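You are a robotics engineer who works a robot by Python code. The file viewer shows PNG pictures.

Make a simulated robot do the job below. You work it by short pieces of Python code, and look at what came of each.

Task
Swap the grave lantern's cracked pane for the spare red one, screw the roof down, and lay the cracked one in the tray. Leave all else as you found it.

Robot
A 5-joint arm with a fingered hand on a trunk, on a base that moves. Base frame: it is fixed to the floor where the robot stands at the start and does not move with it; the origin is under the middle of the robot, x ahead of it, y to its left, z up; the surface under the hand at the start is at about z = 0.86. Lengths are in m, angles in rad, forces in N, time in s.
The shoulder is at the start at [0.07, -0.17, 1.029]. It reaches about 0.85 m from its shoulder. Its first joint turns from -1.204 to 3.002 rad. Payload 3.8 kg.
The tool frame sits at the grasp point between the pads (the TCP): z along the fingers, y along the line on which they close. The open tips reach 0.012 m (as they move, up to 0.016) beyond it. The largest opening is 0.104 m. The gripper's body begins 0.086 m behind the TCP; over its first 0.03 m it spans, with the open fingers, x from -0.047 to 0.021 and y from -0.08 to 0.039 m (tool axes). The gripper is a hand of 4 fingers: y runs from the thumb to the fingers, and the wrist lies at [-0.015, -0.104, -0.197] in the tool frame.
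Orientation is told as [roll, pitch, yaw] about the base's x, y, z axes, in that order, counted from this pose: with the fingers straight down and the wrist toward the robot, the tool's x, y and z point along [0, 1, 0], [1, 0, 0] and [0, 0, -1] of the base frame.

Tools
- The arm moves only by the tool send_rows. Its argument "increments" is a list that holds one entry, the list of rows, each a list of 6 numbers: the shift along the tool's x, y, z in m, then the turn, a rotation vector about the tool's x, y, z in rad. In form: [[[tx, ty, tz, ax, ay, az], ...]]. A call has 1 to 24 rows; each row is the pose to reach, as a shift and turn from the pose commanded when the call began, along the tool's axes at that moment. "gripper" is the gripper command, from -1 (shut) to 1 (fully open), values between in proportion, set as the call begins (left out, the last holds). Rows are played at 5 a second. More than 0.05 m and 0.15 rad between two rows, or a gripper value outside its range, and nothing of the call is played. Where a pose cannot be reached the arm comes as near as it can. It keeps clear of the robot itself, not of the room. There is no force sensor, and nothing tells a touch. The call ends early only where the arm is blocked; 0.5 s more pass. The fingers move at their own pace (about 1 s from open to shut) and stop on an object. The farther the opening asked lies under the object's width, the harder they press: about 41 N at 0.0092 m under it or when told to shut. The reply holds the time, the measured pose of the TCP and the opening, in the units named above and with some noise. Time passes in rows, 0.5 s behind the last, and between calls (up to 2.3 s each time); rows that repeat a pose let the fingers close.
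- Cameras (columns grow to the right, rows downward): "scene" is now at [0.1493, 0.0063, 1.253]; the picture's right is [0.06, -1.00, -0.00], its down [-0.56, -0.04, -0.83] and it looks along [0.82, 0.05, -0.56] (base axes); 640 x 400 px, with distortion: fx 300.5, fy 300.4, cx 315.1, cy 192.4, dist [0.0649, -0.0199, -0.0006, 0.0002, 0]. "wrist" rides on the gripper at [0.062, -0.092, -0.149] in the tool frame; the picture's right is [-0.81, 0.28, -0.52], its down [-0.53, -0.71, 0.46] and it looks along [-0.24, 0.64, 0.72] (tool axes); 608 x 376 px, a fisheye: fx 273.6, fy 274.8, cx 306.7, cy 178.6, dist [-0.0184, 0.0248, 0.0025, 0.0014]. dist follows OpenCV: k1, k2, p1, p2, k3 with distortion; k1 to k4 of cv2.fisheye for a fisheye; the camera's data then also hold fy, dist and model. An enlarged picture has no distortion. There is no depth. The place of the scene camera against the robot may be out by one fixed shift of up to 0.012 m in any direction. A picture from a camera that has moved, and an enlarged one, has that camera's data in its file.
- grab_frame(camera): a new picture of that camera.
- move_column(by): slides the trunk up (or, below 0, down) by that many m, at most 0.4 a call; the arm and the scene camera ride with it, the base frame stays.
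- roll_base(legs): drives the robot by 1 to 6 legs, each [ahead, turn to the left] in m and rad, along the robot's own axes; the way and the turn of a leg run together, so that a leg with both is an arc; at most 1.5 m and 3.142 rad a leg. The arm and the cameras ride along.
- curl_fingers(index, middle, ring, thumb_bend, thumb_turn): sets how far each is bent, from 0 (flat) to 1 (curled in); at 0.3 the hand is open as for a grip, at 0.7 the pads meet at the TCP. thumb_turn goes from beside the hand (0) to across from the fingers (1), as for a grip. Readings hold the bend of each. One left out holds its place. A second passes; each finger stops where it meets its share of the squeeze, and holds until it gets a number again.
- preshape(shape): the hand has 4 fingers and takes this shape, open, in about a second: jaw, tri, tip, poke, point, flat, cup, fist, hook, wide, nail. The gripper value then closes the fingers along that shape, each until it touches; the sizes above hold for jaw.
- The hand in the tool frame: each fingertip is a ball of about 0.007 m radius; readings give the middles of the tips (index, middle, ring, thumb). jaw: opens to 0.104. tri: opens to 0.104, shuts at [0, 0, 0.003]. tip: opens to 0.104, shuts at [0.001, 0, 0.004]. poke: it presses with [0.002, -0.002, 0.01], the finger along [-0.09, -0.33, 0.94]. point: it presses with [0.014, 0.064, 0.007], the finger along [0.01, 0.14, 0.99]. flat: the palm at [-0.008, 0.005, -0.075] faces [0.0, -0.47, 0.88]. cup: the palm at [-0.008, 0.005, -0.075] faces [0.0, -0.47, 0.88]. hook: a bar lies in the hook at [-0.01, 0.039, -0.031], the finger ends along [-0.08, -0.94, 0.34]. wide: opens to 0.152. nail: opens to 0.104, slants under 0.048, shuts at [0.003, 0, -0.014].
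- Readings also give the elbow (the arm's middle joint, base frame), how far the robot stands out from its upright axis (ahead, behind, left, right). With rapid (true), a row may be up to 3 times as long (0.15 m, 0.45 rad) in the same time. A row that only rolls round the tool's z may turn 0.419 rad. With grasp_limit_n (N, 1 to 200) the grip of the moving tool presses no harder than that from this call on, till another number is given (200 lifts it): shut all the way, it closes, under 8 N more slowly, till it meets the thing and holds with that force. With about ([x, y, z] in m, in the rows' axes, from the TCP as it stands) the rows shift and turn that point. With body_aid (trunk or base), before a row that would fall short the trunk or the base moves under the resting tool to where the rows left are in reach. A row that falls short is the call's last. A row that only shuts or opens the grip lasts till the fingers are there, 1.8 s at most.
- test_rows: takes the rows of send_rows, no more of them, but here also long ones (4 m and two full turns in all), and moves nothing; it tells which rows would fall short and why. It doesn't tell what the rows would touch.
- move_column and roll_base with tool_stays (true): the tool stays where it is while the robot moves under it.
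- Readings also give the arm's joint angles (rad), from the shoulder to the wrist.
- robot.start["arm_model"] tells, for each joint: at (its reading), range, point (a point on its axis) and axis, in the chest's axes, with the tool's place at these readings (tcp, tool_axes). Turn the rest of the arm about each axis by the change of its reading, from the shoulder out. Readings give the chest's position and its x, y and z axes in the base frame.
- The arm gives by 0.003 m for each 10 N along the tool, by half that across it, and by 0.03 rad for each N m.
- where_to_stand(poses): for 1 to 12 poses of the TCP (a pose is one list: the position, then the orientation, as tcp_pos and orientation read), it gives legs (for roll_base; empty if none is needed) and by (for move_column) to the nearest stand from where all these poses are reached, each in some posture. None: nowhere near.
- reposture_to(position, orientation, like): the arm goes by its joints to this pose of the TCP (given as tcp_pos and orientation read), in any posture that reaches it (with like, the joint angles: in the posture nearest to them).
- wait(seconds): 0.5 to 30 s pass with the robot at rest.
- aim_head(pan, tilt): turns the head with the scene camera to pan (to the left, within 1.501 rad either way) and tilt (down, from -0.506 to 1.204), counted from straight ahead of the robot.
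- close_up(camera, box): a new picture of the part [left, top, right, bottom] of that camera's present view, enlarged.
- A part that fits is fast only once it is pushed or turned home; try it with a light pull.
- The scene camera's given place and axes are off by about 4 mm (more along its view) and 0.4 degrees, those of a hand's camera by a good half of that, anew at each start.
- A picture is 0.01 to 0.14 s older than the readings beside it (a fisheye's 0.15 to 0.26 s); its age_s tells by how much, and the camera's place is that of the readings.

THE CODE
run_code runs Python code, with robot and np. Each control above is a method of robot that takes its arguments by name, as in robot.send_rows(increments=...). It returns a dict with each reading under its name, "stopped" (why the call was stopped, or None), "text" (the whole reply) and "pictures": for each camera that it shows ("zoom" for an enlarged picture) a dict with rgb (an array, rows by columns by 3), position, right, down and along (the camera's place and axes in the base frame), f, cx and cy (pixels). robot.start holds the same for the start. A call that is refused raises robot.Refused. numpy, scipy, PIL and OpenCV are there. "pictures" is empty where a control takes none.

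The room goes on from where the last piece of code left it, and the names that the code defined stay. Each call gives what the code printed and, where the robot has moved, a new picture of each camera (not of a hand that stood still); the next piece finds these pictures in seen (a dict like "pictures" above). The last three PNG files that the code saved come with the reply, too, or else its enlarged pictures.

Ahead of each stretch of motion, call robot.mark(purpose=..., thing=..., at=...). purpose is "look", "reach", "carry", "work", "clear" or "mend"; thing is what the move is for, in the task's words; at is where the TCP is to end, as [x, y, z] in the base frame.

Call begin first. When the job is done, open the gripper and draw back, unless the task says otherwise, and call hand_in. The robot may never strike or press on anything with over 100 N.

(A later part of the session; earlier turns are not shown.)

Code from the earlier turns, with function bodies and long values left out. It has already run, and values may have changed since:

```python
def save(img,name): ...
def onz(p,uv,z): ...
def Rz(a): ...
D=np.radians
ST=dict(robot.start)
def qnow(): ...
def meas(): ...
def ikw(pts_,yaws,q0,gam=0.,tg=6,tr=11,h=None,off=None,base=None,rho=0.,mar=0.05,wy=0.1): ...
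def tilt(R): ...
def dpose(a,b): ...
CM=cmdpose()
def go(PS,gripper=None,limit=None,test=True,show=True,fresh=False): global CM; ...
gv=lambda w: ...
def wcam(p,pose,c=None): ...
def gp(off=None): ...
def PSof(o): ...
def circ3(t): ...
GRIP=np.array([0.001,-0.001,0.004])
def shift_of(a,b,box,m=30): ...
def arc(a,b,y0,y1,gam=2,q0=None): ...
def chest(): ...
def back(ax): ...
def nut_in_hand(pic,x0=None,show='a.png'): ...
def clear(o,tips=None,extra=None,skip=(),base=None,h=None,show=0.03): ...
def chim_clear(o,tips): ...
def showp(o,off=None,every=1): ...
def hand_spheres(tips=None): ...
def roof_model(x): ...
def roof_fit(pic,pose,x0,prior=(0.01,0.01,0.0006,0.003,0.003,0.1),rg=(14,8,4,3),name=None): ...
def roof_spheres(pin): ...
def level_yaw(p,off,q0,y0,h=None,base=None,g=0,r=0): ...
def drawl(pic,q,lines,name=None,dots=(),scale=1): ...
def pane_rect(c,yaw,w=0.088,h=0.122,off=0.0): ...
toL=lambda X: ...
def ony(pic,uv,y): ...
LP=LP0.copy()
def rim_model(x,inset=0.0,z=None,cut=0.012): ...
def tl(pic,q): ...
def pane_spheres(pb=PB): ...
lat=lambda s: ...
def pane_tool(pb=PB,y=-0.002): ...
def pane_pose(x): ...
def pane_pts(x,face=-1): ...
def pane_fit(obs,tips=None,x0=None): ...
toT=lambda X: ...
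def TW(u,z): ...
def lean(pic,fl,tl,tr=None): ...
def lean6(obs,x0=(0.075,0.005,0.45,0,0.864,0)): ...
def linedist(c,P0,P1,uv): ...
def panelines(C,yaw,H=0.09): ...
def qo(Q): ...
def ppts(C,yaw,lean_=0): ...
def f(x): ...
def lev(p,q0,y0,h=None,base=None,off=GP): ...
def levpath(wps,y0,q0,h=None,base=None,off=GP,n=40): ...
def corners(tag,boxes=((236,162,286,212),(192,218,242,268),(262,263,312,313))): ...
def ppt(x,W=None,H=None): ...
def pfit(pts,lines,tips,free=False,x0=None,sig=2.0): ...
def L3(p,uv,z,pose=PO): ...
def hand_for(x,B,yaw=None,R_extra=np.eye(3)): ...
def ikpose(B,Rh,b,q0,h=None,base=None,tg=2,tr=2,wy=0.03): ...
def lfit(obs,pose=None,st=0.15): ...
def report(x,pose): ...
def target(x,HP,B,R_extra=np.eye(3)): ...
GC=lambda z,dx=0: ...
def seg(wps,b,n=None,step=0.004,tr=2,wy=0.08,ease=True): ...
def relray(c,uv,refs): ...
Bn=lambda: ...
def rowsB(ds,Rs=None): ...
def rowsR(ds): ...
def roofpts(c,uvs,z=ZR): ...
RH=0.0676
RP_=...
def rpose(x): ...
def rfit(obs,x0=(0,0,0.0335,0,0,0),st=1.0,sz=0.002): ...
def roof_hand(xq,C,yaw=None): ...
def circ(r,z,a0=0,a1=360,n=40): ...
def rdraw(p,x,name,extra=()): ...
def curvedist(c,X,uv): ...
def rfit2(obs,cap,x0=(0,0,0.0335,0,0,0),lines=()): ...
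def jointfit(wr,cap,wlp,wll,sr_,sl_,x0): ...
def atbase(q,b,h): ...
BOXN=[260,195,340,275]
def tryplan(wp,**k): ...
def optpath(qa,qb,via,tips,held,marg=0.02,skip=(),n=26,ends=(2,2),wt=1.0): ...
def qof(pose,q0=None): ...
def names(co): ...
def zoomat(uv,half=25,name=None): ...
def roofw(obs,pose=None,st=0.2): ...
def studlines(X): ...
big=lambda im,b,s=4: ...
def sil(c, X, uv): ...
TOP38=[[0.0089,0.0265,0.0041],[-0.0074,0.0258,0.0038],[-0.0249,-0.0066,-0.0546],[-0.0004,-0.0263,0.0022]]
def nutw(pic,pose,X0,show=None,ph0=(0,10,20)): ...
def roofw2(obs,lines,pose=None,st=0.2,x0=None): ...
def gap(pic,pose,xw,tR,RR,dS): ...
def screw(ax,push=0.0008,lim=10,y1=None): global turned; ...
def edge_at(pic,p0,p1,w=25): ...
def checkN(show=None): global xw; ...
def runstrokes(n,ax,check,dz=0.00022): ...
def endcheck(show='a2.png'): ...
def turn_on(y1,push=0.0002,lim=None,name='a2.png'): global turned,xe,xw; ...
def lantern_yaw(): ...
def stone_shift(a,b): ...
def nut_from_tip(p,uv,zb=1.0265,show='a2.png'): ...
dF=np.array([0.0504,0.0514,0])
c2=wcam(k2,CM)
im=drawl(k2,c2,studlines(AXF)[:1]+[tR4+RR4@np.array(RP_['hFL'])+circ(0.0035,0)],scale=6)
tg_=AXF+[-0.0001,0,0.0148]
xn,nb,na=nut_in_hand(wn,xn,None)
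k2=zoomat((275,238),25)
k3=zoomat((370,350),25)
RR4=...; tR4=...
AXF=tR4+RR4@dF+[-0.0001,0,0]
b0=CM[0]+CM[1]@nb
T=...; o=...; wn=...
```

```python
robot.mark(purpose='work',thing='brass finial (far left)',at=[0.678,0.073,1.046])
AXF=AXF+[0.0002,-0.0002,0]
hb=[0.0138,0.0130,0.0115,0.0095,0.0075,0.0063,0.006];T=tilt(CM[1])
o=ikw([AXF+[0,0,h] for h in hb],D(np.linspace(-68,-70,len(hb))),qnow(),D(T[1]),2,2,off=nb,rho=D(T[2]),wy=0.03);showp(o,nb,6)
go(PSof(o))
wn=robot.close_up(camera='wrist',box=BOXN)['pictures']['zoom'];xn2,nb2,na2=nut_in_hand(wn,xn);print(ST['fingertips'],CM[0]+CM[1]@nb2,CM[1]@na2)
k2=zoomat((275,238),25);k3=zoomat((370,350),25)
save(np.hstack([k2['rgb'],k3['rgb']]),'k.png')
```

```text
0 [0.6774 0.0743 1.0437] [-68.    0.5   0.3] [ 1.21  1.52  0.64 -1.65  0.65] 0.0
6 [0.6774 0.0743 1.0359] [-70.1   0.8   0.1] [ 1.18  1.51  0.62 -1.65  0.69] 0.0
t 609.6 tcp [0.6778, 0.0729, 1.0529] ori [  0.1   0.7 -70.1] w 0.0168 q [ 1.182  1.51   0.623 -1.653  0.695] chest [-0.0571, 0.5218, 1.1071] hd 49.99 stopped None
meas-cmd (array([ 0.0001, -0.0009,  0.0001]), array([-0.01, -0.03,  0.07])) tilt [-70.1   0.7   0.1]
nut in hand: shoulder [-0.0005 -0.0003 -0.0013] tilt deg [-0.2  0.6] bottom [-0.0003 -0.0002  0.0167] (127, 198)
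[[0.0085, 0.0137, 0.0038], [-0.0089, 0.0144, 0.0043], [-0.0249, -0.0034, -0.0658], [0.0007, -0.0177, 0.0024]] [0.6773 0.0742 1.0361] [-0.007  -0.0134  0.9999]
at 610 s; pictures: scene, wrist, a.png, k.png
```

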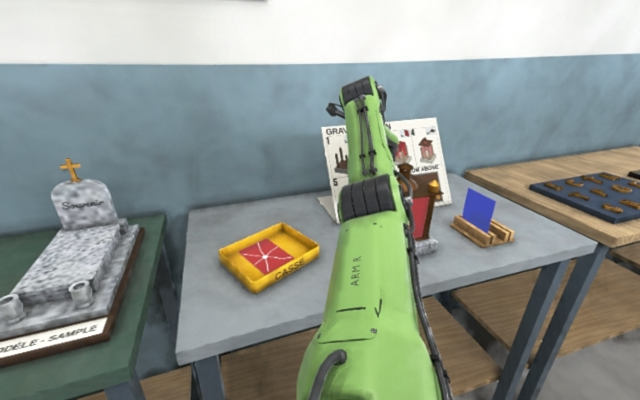

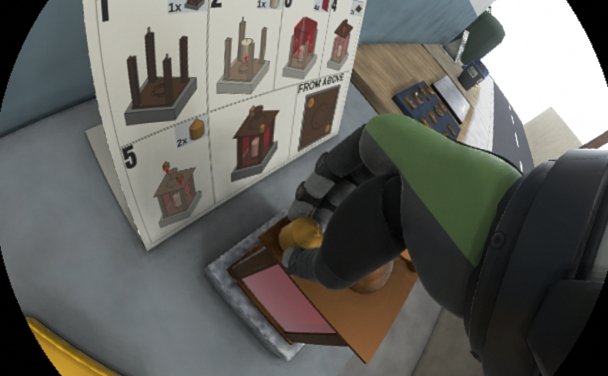

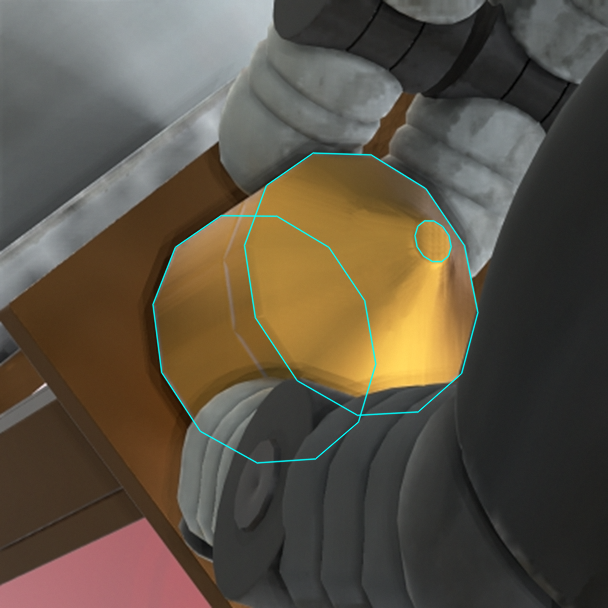

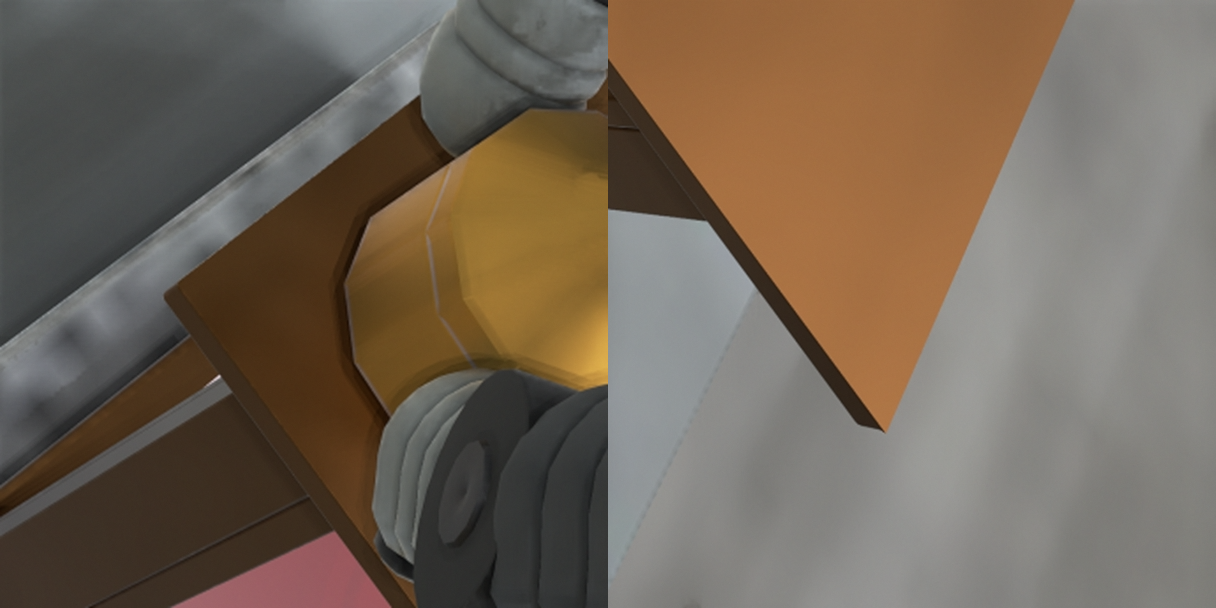

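```python
tR4,RR4=roofw2([(k2,'FL',(178,284)),(k3,'NL',(886-608,433))],[(k2,'FL','FR',(419,96)),(k3,'NL','NR',(1075-608,0)),(k2,'FL','NL',(404,590)),(k3,'FL','NL',(0,59))])
print('stud',(tR4+RR4@dF).round(4),'nut',(CM[0]+CM[1]@nb2).round(4))
b0=CM[0]+CM[1]@nb2;dzn=(tR4+RR4@dF)[2]+0.0025-b0[2];print('dz',dzn)
axF=np.r_[b0[:2],gp()[2]+dzn]
o=arc(axF,axF,-95,13,q0=[1.0,1.5,0.65,-1.75,1.2]);showp(o,GRIP,3);print(min(chim_clear(o,TOP38)));clear(o,tips=TOP38,skip=('chimney','studFL'),show=0.03)
```

```text
roof [0.6223 0.0283 1.0284] [-0.02 -0.02 -6.08] res [-0.4 -0.4 -0.1  0.3 -0.3  0.1 -0.1  0.4 -0.1 -0.1]
stud [0.6779 0.0741 1.0284] nut [0.6773 0.0742 1.0361]
dz -0.0052330551563080085
0 [0.6773 0.0742 1.0435] [-87.7   0.9   6.1] [ 1.1   1.51  0.62 -1.71  1.04] 0.0
3 [0.6773 0.0742 1.0435] [-65.4   2.4  -0.9] [ 1.24  1.51  0.59 -1.63  0.59] 0.0
6 [0.6773 0.0742 1.0435] [-43.3   5.   -1.9] [ 1.46  1.51  0.55 -1.56  0.14] 0.0
9 [0.6773 0.0742 1.0435] [-21.1   3.3   1. ] [ 1.76  1.51  0.5  -1.52 -0.32] 0.0
12 [0.6773 0.0742 1.0435] [ 1.2  0.1 -4.7] [ 1.94  1.5   0.48 -1.53 -0.78] 0.0
15 [0.6773 0.0742 1.0435] [13.2 -0.5 -9.6] [ 2.01  1.5   0.47 -1.55 -1.02] 0.0
(2, 'finger2')
clear {'body': (0.0098, 'finger1', 0), 'roof': (0.0058, 'finger1', 7)}
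at 610 s; pictures: none, as the robot has not moved
```

```python
print(chim_clear(o,TOP38))
g0=gp();ys=[-71.5,-74,-77,-80,-82,-82.3];zs=np.array([0.28,0.6,0.86,0.97,1,1])*(-0.0046)
o=ikw([g0+[0,0,z] for z in zs],D(np.array(ys)),qnow(),D(1.0),6,11,off=GRIP);showp(o,GRIP,5)
go(PSof(o))
wn=robot.close_up(camera='wrist',box=BOXN)['pictures']['zoom'];xn2,nb2,na2=nut_in_hand(wn,xn,'a1.png');print(CM[0]+CM[1]@nb2,CM[1]@na2)
Y0,Y1=13,-95
axF=np.array([0.6775,0.0742,1.0442])
back(axF)
wn=robot.close_up(camera='wrist',box=BOXN)['pictures']['zoom'];save(wn['rgb'],'wn.png');xw=nutw(wn,CM,np.r_[axF[:2],1.031],'a2.png')
```

```text
[(2, 'finger2'), (4, 'finger2'), (7, 'finger2'), (11, 'finger2'), (15, 'finger2'), (18, 'finger2'), (18, 'finger2'), (18, 'finger2'), (18, 'finger2'), (20, 'finger2'), (22, 'finger2'), (19, 'thumb'), (16, 'thumb'), (14, 'thumb'), (13, 'thumb'), (12, 'thumb')]
0 [0.6783 0.0752 1.0475] [-71.5   0.8   0.5] [ 1.18  1.51  0.62 -1.66  0.72] 0.0
5 [0.6783 0.0752 1.0442] [-82.3   0.2   3.7] [ 1.11  1.51  0.62 -1.69  0.94] 0.0
t 611.0 tcp [0.6784, 0.0741, 1.0469] ori [  4.1   0.1 -82.6] w 0.0155 q [ 1.108  1.51   0.625 -1.693  0.946] chest [-0.0571, 0.5217, 1.1071] hd 49.99 stopped None
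meas-cmd (array([ 0.0012,  0.0001, -0.0012]), array([-0.  , -0.33, -0.3 ])) tilt [-82.6   0.1   4.1]
nut in hand: shoulder [ 0.0005  0.0003 -0.0013] tilt deg [-0.3 -3.1] bottom [-0.0004  0.0004  0.0167] (116, 199)
[0.6778 0.0738 1.0314] [-0.0116  0.0006  0.9999]
nut [0.6775 0.0729 1.0314] tilt [0.1 0. ] phase 20.6 (172, 202)
at 615 s; pictures: scene, wrist, a1.png, wn.png, a2.png
```

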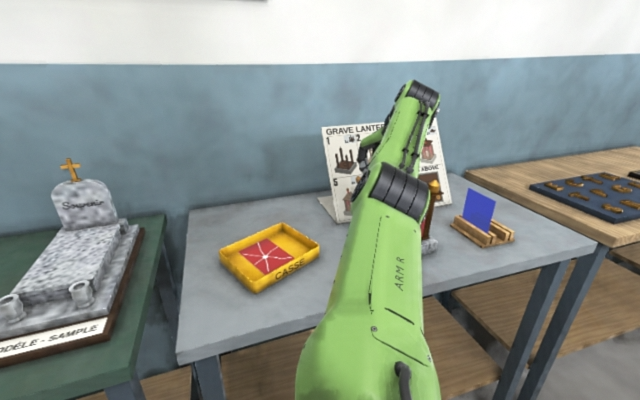

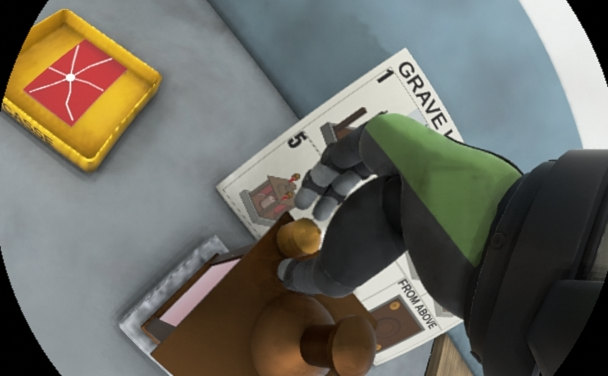

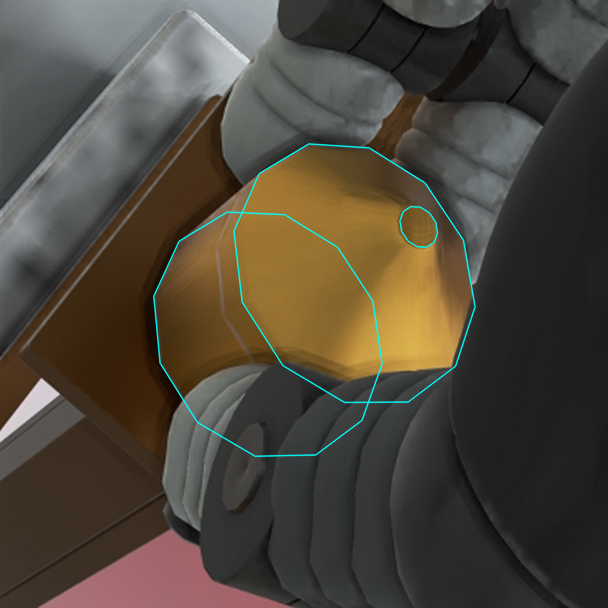

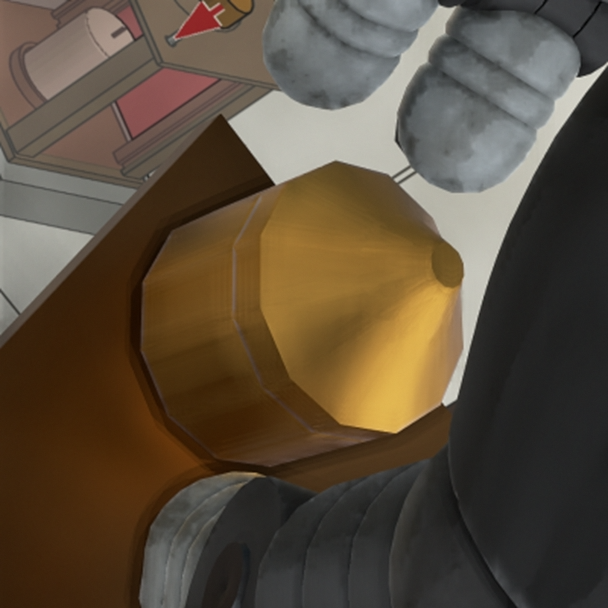

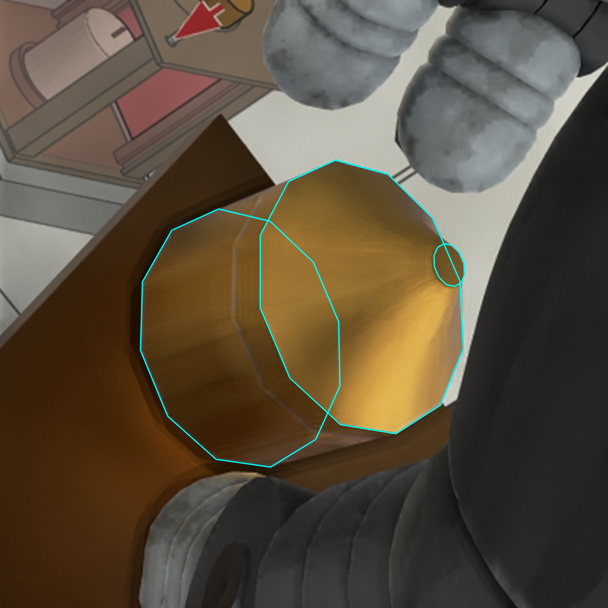

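```python
Y1=-92;REFF=wn;CORN=np.array([221.,114.])
def checkF(show=None):
    global xw
    p=robot.close_up(camera='wrist',box=BOXN)['pictures']['zoom'];xw=nutw(p,CM,xw[:3],show);c=wcam(p,CM)
    e1=edge_at(p,(232,129),(265,176),20);e2=edge_at(p,(15,337),(60,291),20);Rr=Rz(LP[2])
    a=Rr.T@onz(c,e1,1.029);b=Rr.T@onz(c,e2,1.029);t=Rr@np.array([a[0]-RH,b[1]-RH,1.029]);print('  roof',t.round(4),end=' ')
    gap(p,CM,xw,t,Rr,dF);return p
def runstrokes(n,ax,check,dz=0.00022,lo_=4,hi_=17):
    for k in range(n):
        ph0=np.degrees(xw[5])%30
        screw(ax);ax=ax-[0,0,dz];back(ax);check('a1.png')
        dph=(ph0-np.degrees(xw[5]))%30;print('  phase step',round(dph,1))
        if not(lo_<dph<hi_): print('irregular');break
    return ax
turned=0;checkF();axF=runstrokes(2,axF,checkF)
```

```text
nut [0.6775 0.0729 1.0314] tilt [0.1 0. ] phase 20.6 (171, 201)
  roof [0.6221 0.0276 1.029 ] gap by axis 0.0032 side err [-0.0004 -0.0006] gap by size 0.0024
end 105 0.0156 [-0.0003 -0.0009] yaw err -0.0
nut [0.6776 0.073  1.0314] tilt [0.1 0. ] phase 15.8 (163, 195)
  roof [0.6225 0.0276 1.029 ] gap by axis 0.003 side err [-0.0004 -0.0007] gap by size 0.0024
  phase step 4.8
end 210 0.0148 [ 0.0021 -0.0013] yaw err -0.1
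nut [0.6782 0.0737 1.0311] tilt [ 0.  -0.1] phase 6.6 (170, 201)
  roof [0.623  0.0282 1.029 ] gap by axis 0.0027 side err [-0.0003 -0.0006] gap by size 0.0021
  phase step 9.3
at 634 s; pictures: scene, wrist, a1.png
```

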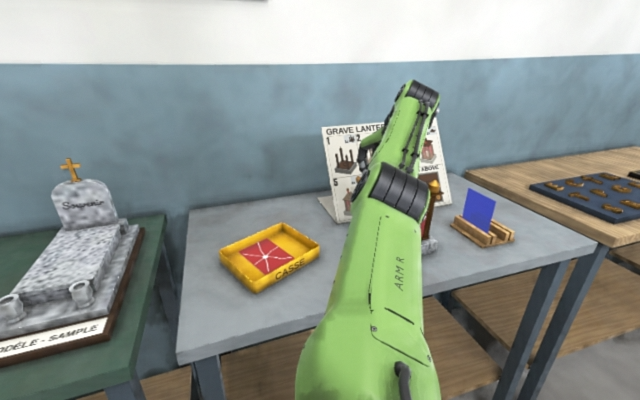

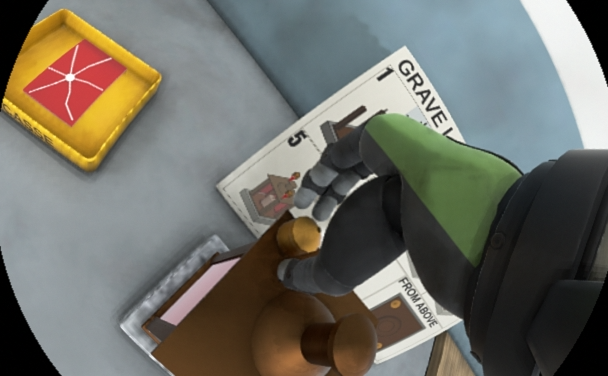

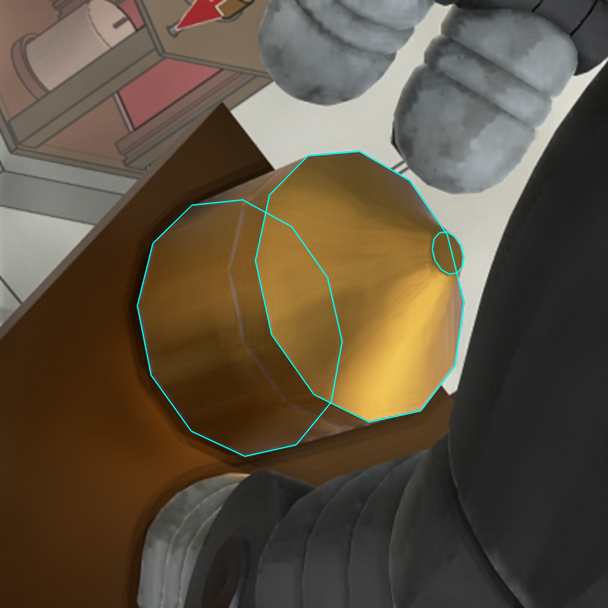

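```python
axF=runstrokes(6,axF,checkF,dz=0.00023,lo_=1.5)
```

```text
end 316 0.0145 [0.0021 0.0007] yaw err -0.3
nut [0.6779 0.0737 1.0304] tilt [0.3 0.1] phase 23.6 (169, 201)
  roof [0.6223 0.0278 1.029 ] gap by axis 0.0021 side err [-0. -0.] gap by size 0.0014
  phase step 13.0
end 421 0.0163 [0.0009 0.0002] yaw err 0.3
nut [0.6778 0.0734 1.0309] tilt [-0.1 -0. ] phase 14.2 (162, 195)
  roof [0.6227 0.0279 1.029 ] gap by axis 0.0023 side err [-0.0004 -0.0006] gap by size 0.0019
  phase step 9.4
end 526 0.0179 [ 0.0008 -0.0001] yaw err -0.2
nut [0.6785 0.0737 1.0304] tilt [-0.4 -0.3] phase 2.1 (174, 201)
  roof [0.6231 0.0281 1.029 ] gap by axis 0.0021 side err [-0.0002 -0.0004] gap by size 0.0014
  phase step 12.1
end 631 0.0168 [ 0.0008 -0.0001] yaw err -0.0
nut [0.678  0.0733 1.0294] tilt [-0.3 -0.1] phase 22.5 (172, 201)
  roof [0.622 0.028 1.029] gap by axis 0.0019 side err [-0.0002 -0.0003] gap by size 0.0004
  phase step 9.6
end 736 0.0159 [0.0002 0.0005] yaw err -0.3
nut [0.6782 0.0727 1.0305] tilt [ 0.1 -0. ] phase 9.8 (165, 201)
  roof [0.6231 0.0272 1.029 ] gap by axis 0.002 side err [-0.0004 -0.0006] gap by size 0.0015
  phase step 12.7
end 842 0.0188 [0.001  0.0005] yaw err -0.1
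nut [0.679  0.0736 1.0305] tilt [ 0.1 -0.1] phase 3.8 (158, 201)
  roof [0.6218 0.0283 1.029 ] gap by axis 0.004 side err [0.0001 0.0002] gap by size 0.0015
  phase step 6.0
at 689 s; pictures: scene, wrist, a1.png
```

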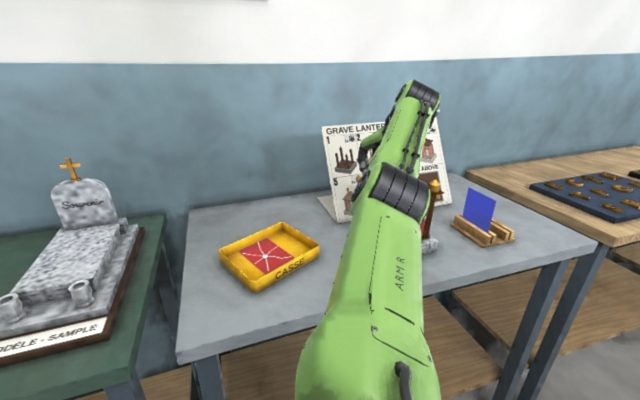

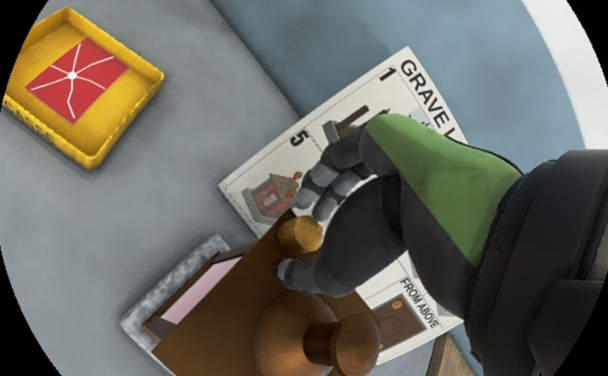

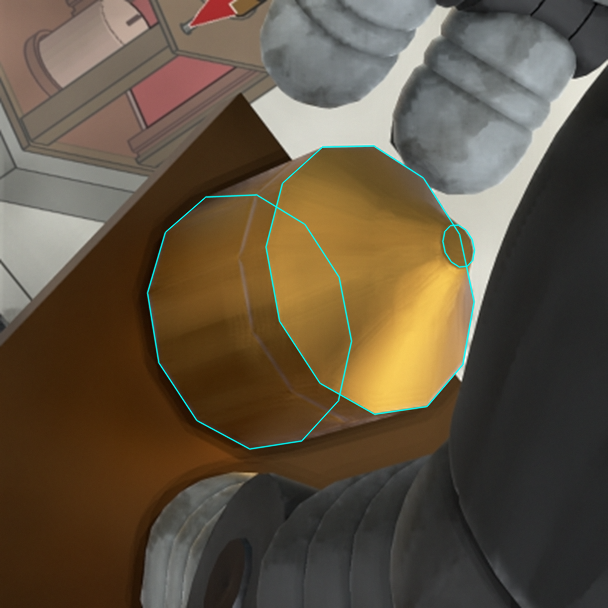

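```python
def checkF(show=None,p=None,pose=None):
    global xw
    p=robot.close_up(camera='wrist',box=BOXN)['pictures']['zoom'] if p is None else p;pose=CM if pose is None else pose
    xw=nutw(p,pose,xw[:3],show);c=wcam(p,pose)
    sh,sc=shift_of(REFF['rgb'],p['rgb'],(200,100,262,165),45)
    e1=edge_at(p,np.array((230,126))+sh,np.array((258,166))+sh,6);e2=edge_at(p,np.array((30,322))+sh,np.array((75,276))+sh,5);Rr=Rz(LP[2])
    a=Rr.T@onz(c,e1,1.029);b=Rr.T@onz(c,e2,1.029);t=Rr@np.array([a[0]-RH,b[1]-RH,1.029]);print('  corner shift',sh.round(1),sc,'roof',t.round(4),end=' ')
    gap(p,pose,xw,t,Rr,dF);return p
x_keep=xw.copy();P0F=arc(np.array([0.6775,0.0742,1.0442]),np.array([0.6775,0.0742,1.0442]),12,13)[-1]
xw=np.array([0.6775,0.0729,1.0314,0,0,0]);checkF(p=REFF,pose=(P0F['p'],P0F['R']));xw=x_keep;wn=checkF()
save(np.hstack([REFF['rgb'],wn['rgb']]),'k.png');print(gp(),chest()[0],ST['chest position'],dpose(meas(),CM))
```

```text
nut [0.6775 0.0729 1.0314] tilt [0.1 0. ] phase 20.6 (173, 201)
  corner shift [0. 0.] 1.0 roof [0.6221 0.0267 1.029 ] gap by axis 0.0027 side err [0.     0.0001] gap by size 0.0024
nut [0.679  0.0736 1.0305] tilt [ 0.1 -0.1] phase 3.8 (158, 201)
  corner shift [ 22.4 -17.5] 0.98 roof [0.6243 0.0258 1.029 ] gap by axis 0.0004 side err [0.0005 0.0009] gap by size 0.0015
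[0.6775 0.0742 1.0424] [-0.0567  0.5238  1.1064] [-0.058, 0.5217, 1.1059] (array([0.0004, 0.0002, 0.0002]), array([0.18, 0.03, 0.1 ]))
at 689 s; pictures: k.png
```

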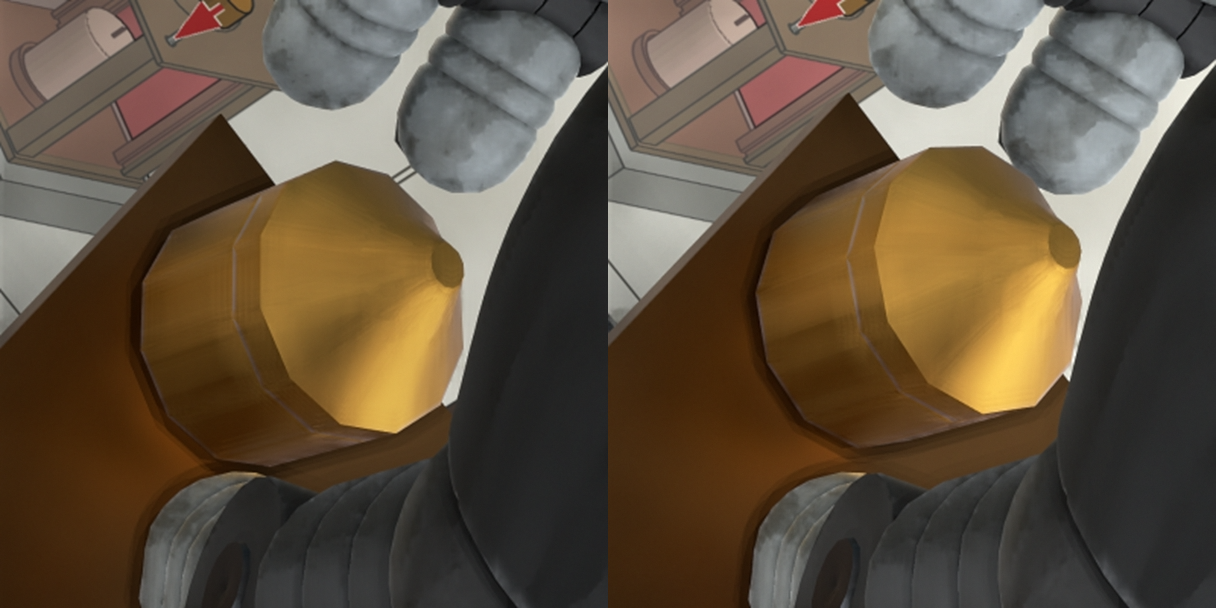

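```python
def checkF(show=None):
    global xw
    p=robot.close_up(camera='wrist',box=BOXN)['pictures']['zoom'];xw=nutw(p,CM,xw[:3],show);c=wcam(p,CM)
    sh,sc=shift_of(REFF['rgb'],p['rgb'],(200,100,262,165),45);corner=onz(c,CORN+sh,1.029);Rr=Rz(LP[2]);t=corner-Rr@np.array(RP_['FL'])
    print('  corner',sh.round(1),sc,end=' ');gap(p,CM,xw,t,Rr,dF);return p
axF=np.array([0.6781,0.0740,axF[2]+0.0004]);checkF()
axF=runstrokes(6,axF,checkF,dz=0.00022,lo_=1.5)
```

```text
nut [0.679  0.0736 1.0305] tilt [ 0.1 -0.1] phase 3.8 (159, 201)
  corner [ 22.4 -17.5] 0.98 gap by axis 0.0008 side err [0.0002 0.0004] gap by size 0.0015
end 947 0.0172 [-0.0007 -0.0005] yaw err 0.1
nut [0.6782 0.0726 1.0292] tilt [ 0.3 -0.1] phase 22.8 (167, 201)
  corner [ 7.8 -6.8] 0.99 gap by axis 0.0009 side err [-0.0001 -0.0002] gap by size 0.0002
  phase step 10.9
end 1052 0.0168 [ 0.0013 -0.0013] yaw err -0.1
nut [0.6782 0.0735 1.0295] tilt [ 0.  -0.1] phase 7.5 (167, 201)
  corner [ 10.9 -10.1] 1.0 gap by axis 0.0004 side err [0.0002 0.0003] gap by size 0.0005
  phase step 15.4
end 1157 0.0156 [-0.    -0.001] yaw err -0.1
nut [0.679  0.0732 1.0278] tilt [ 0.2 -0.4] phase 2.2 (173, 202)
  corner [  6.4 -12.5] 1.0 gap by axis 0.0002 side err [0.0001 0.0001] gap by size -0.0012
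  phase step 5.3
end 1262 0.0192 [ 0.0013 -0.0001] yaw err 0.1
nut [0.6785 0.073  1.0273] tilt [ 0.  -0.3] phase 21.1 (169, 200)
  corner [ 6.8 -5.6] 1.0 gap by axis -0.0001 side err [0.0002 0.0004] gap by size -0.0017
  phase step 11.1
end 1368 0.0177 [-0.0001 -0.001 ] yaw err -0.2
nut [0.6787 0.0727 1.0282] tilt [ 0.1 -0. ] phase 6.2 (163, 200)
  corner [ 15.9 -10.3] 1.0 gap by axis -0.0001 side err [0.0001 0.0001] gap by size -0.0008
  phase step 14.9
end 1473 0.0162 [ 0.0007 -0.0003] yaw err -0.3
nut [0.6782 0.0722 1.0288] tilt [-0.2 -0.1] phase 26.1 (157, 201)
  corner [21.7 -6.7] 1.0 gap by axis -0.0002 side err [-0. -0.] gap by size -0.0002
  phase step 10.1
at 745 s; pictures: scene, wrist, a1.png
```

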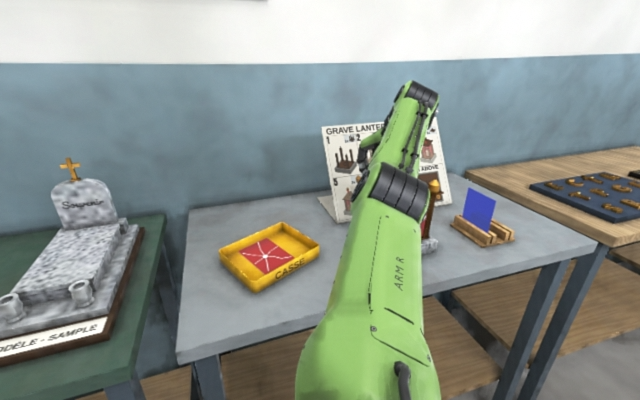

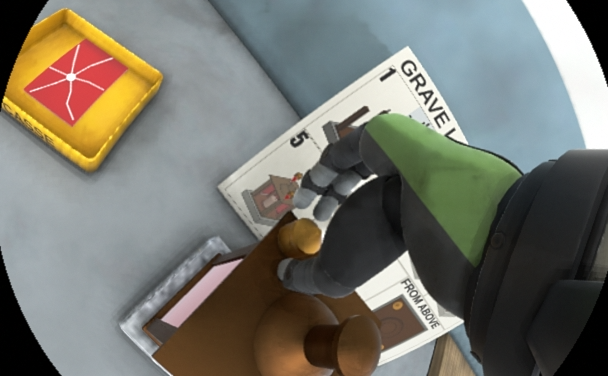

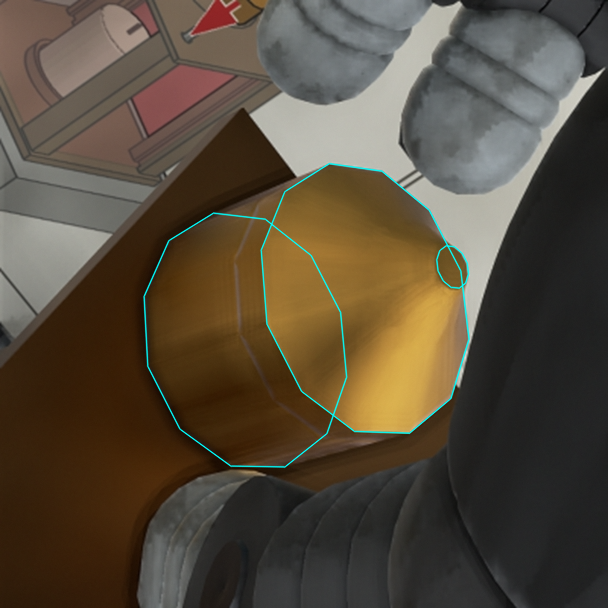

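```python
screw(axF,push=0.0005,y1=-42);xe=endcheck();n_=(np.degrees(xw[5])-np.degrees(xe[5]))%30;print('hand 55, nut mod 30',n_)
if 17<n_<28:
    for y in(-67,-92):
        h_,n_=turn_on(y)
        if h_-n_>4: break
```

```text
end 1528 0.0173 [-0.0002 -0.0011] yaw err 0.1
nut [0.6778 0.0734 1.0289] tilt [-0.1  0. ] phase 15.4 (155, 204)
step 10.7 q [ 1.48   1.504  0.538 -1.552  0.117] tips [[0.0098, 0.0137, 0.004], [-0.0089, 0.0145, 0.0026], [-0.0253, -0.0037, -0.0648], [-0.0011, -0.019, 0.0029]] meas-cmd (array([-0.0003, -0.0001,  0.    ]), array([ 0.01, -0.09,  0.05]))
hand 55, nut mod 30 10.685445795330338
at 748 s; pictures: scene, wrist, e.png, a2.png
```

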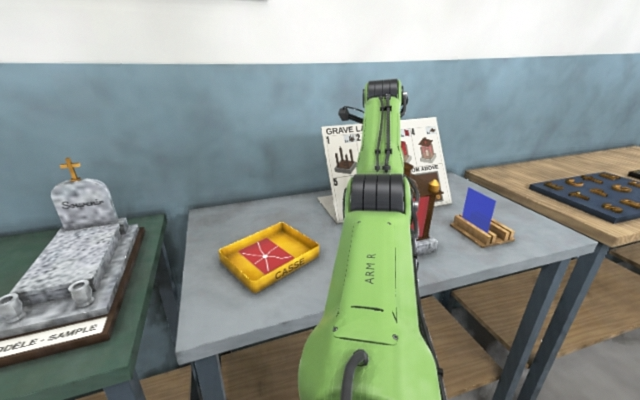

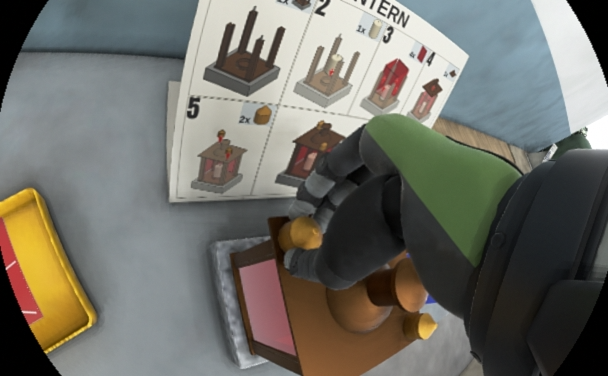

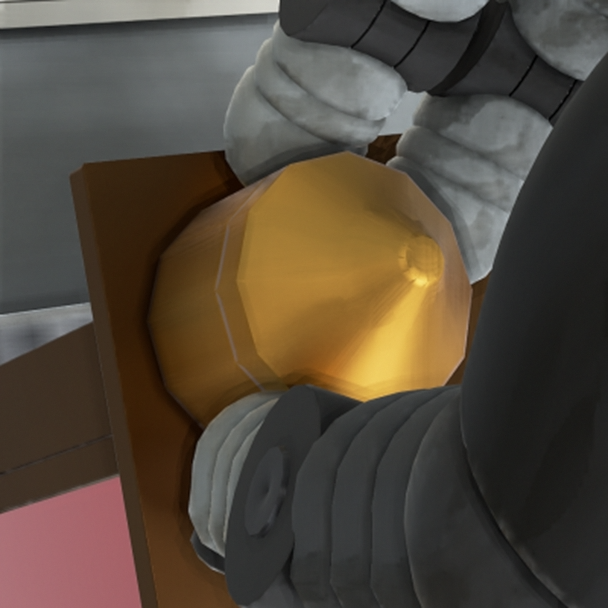

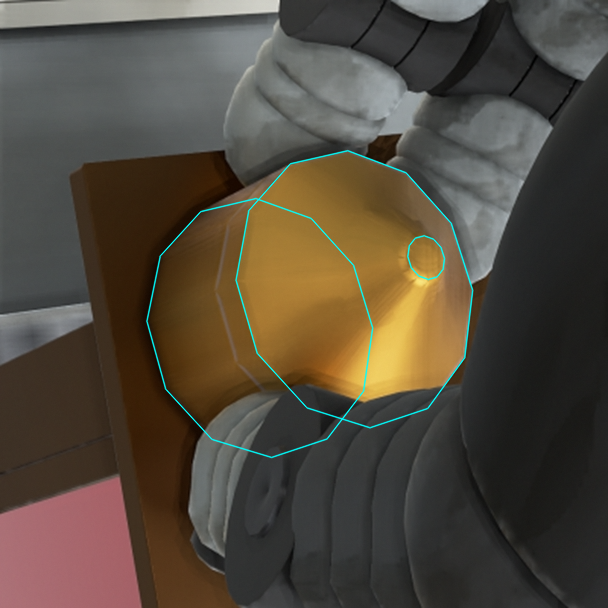

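```python
def endcheck(show='a2.png'):
    p=robot.close_up(camera='wrist',box=BOXN)['pictures']['zoom'];save(p['rgb'],'e.png')
    best=None;cc,_=circ3(ST['fingertips']);X=CM[0]+CM[1]@np.r_[cc,0.004]
    import io,contextlib
    for X0 in(xw[:3],np.r_[X[:2],1.028]):
        buf=io.StringIO()
        with contextlib.redirect_stdout(buf): x=nutw(p,CM,X0,None)
        sc=int(buf.getvalue().split('(')[-1].split(',')[0])
        if best is None or sc>best[0]: best=(sc,X0)
    x=nutw(p,CM,best[1],show)
    print('tips',ST['fingertips'],'meas-cmd',dpose(meas(),CM));return x
SB2=[385,215,465,265];sb0=robot.close_up(camera='scene',box=SB2)['pictures']['zoom']
h_,n_=turn_on(-58,lim=26)
if h_-n_<5: h_,n_=turn_on(-74)
sb1=robot.close_up(camera='scene',box=SB2)['pictures']['zoom'];save(np.vstack([sb0['rgb'],sb1['rgb']]),'sb.png')
```

```text
nut [0.6777 0.0729 1.029 ] tilt [-0.1 -0.1] phase 0.0 (152, 202)
tips [[0.0089, 0.0134, 0.0039], [-0.0092, 0.0129, 0.0031], [-0.0253, -0.0037, -0.0648], [-0.0019, -0.0172, 0.0025]] meas-cmd (array([-0.0006, -0.0003, -0.0007]), array([-0.1 ,  0.02,  0.17]))
hand 15.9 nut 15.3
nut [0.6774 0.0728 1.0287] tilt [-0.1 -0.2] phase 13.5 (136, 202)
tips [[0.0082, 0.0139, 0.0041], [-0.0092, 0.0129, 0.0031], [-0.0253, -0.0037, -0.0648], [-0.0019, -0.016, 0.0023]] meas-cmd (array([-0.0003, -0.0001, -0.0005]), array([ 0.03, -0.08,  0.38]))
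hand 16.0 nut 16.5
at 751 s; pictures: scene, wrist, e.png, a2.png, sb.png
```

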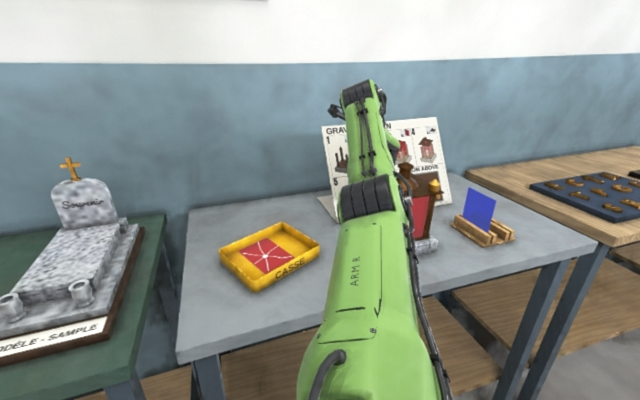

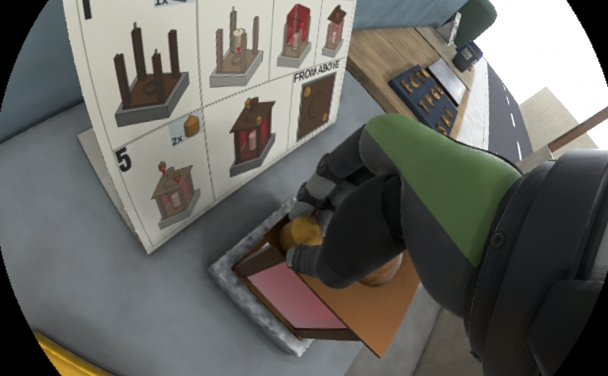

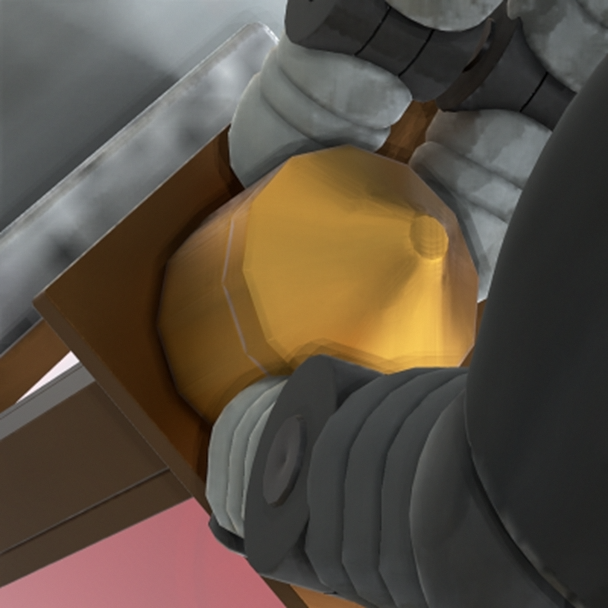

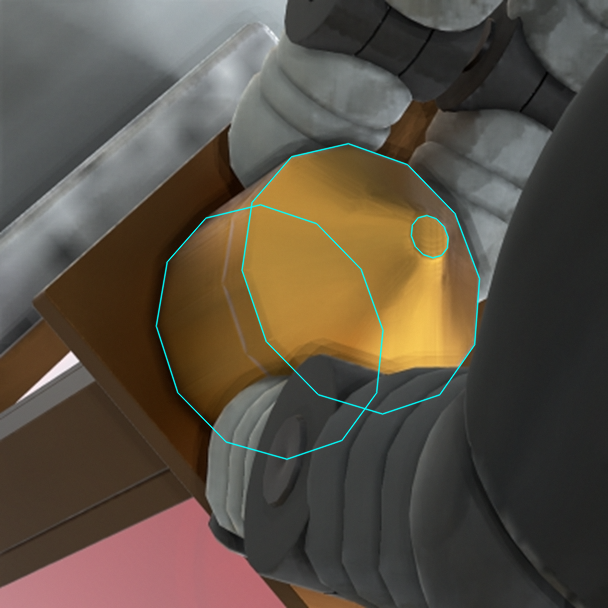

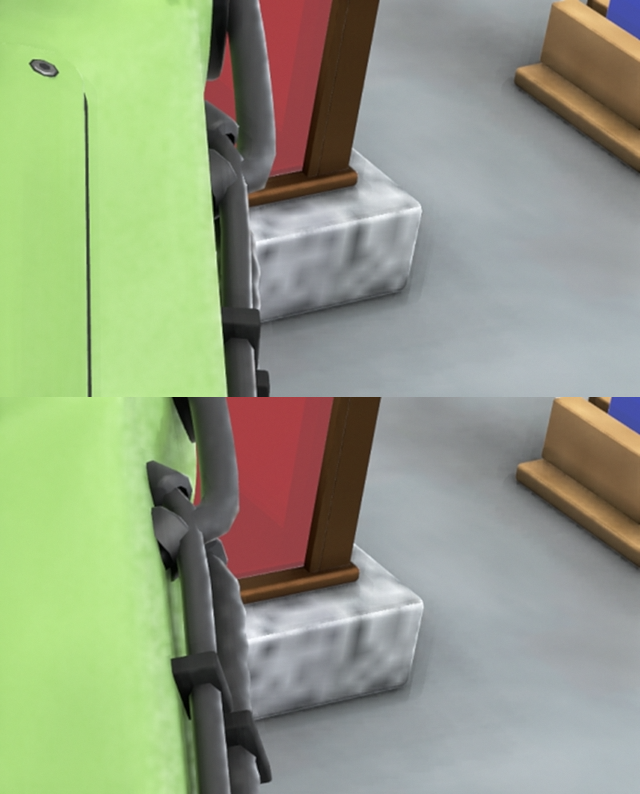

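```python
h_,n_=turn_on(-89,push=0)
sb1=robot.close_up(camera='scene',box=SB2)['pictures']['zoom'];save(np.vstack([sb0['rgb'],sb1['rgb']]),'sb.png')
```

```text
nut [0.6778 0.0725 1.0285] tilt [ 0.  -0.4] phase 28.2 (121, 204)
tips [[0.0069, 0.014, 0.0041], [-0.0107, 0.0126, 0.003], [-0.0253, -0.0037, -0.0648], [-0.0007, -0.0161, 0.0014]] meas-cmd (array([-0.0002,  0.0018, -0.0004]), array([-0.23, -0.02, -0.04]))
hand 15.0 nut 15.3
at 752 s; pictures: scene, wrist, e.png, a2.png, sb.png
```

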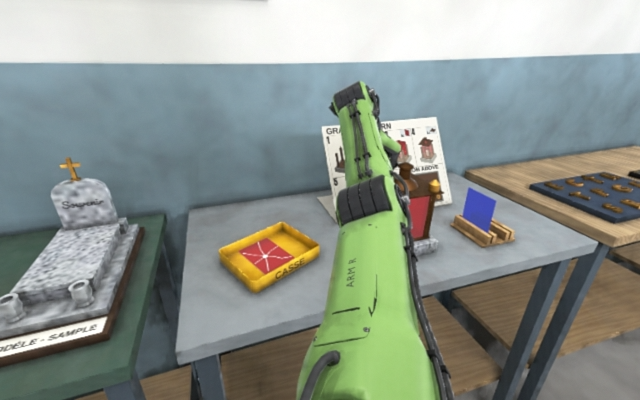

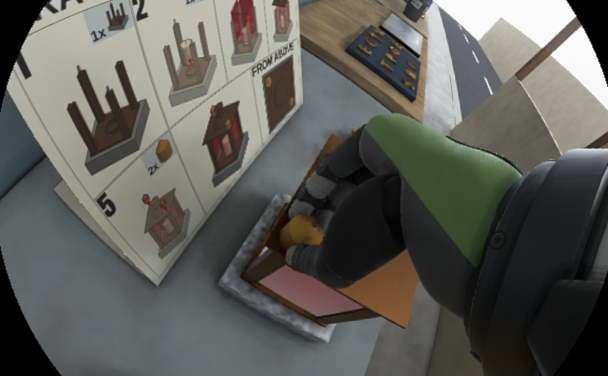

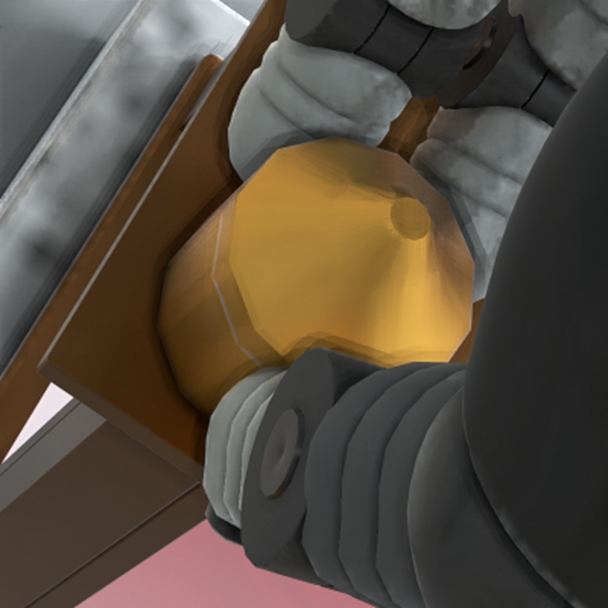

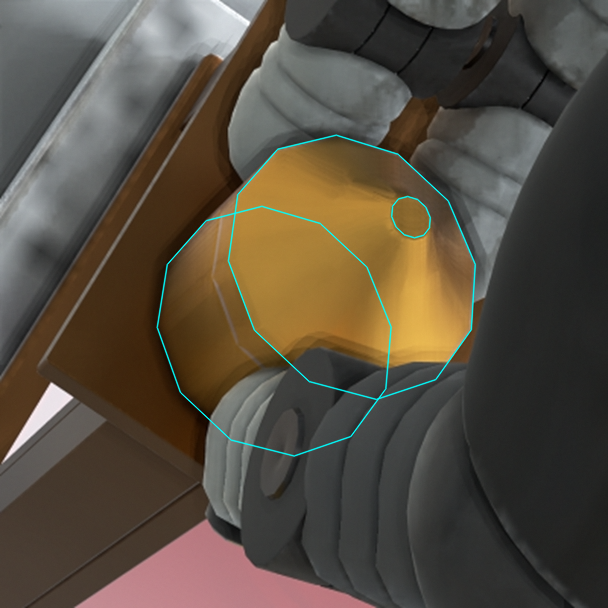

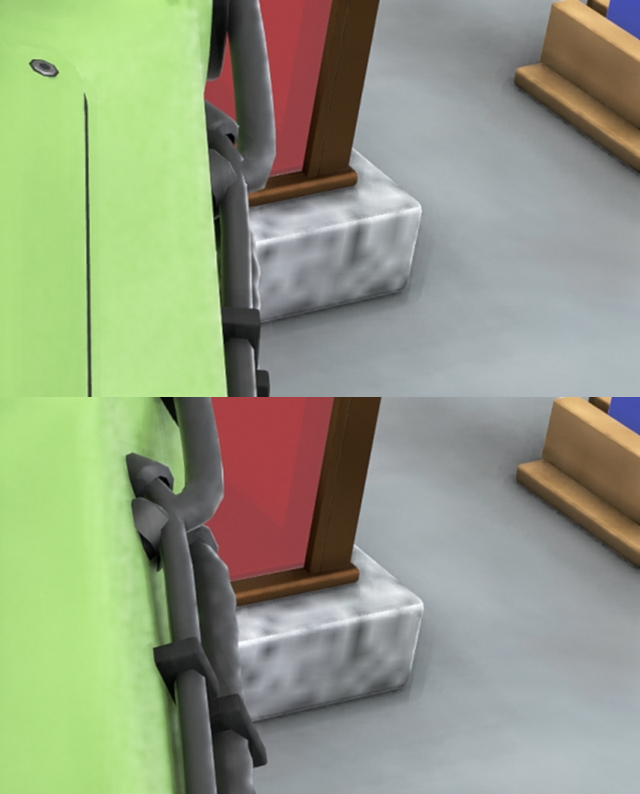

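```python
Y0=-20;axF=np.array([0.6778,0.0735,1.0415])
go([CM],gripper=gv(0.038),show=False) if False else None
back(axF)
p=robot.close_up(camera='wrist',box=BOXN)['pictures']['zoom'];xw=xe;xe=nutw(p,CM,xe[:3],'a1.png');print(gp())
h_,n_=turn_on(-36,lim=26)
if h_-n_<6: h_,n_=turn_on(-52,push=0)
```

```text
nut [0.679  0.0736 1.0282] tilt [ 0.1 -0.5] phase 28.6 (175, 204)
[0.6778 0.0735 1.0415]
nut [0.6791 0.0738 1.0287] tilt [-0.3  0. ] phase 27.0 (157, 205)
tips [[0.0089, 0.0141, 0.0033], [-0.0096, 0.0123, 0.0028], [-0.0254, -0.0069, -0.0633], [-0.0032, -0.0173, 0.002]] meas-cmd (array([-0.0007, -0.0005, -0.0014]), array([0.18, 0.08, 0.02]))
hand 16.0 nut 1.6
at 758 s; pictures: scene, wrist, a1.png, e.png, a2.png
```

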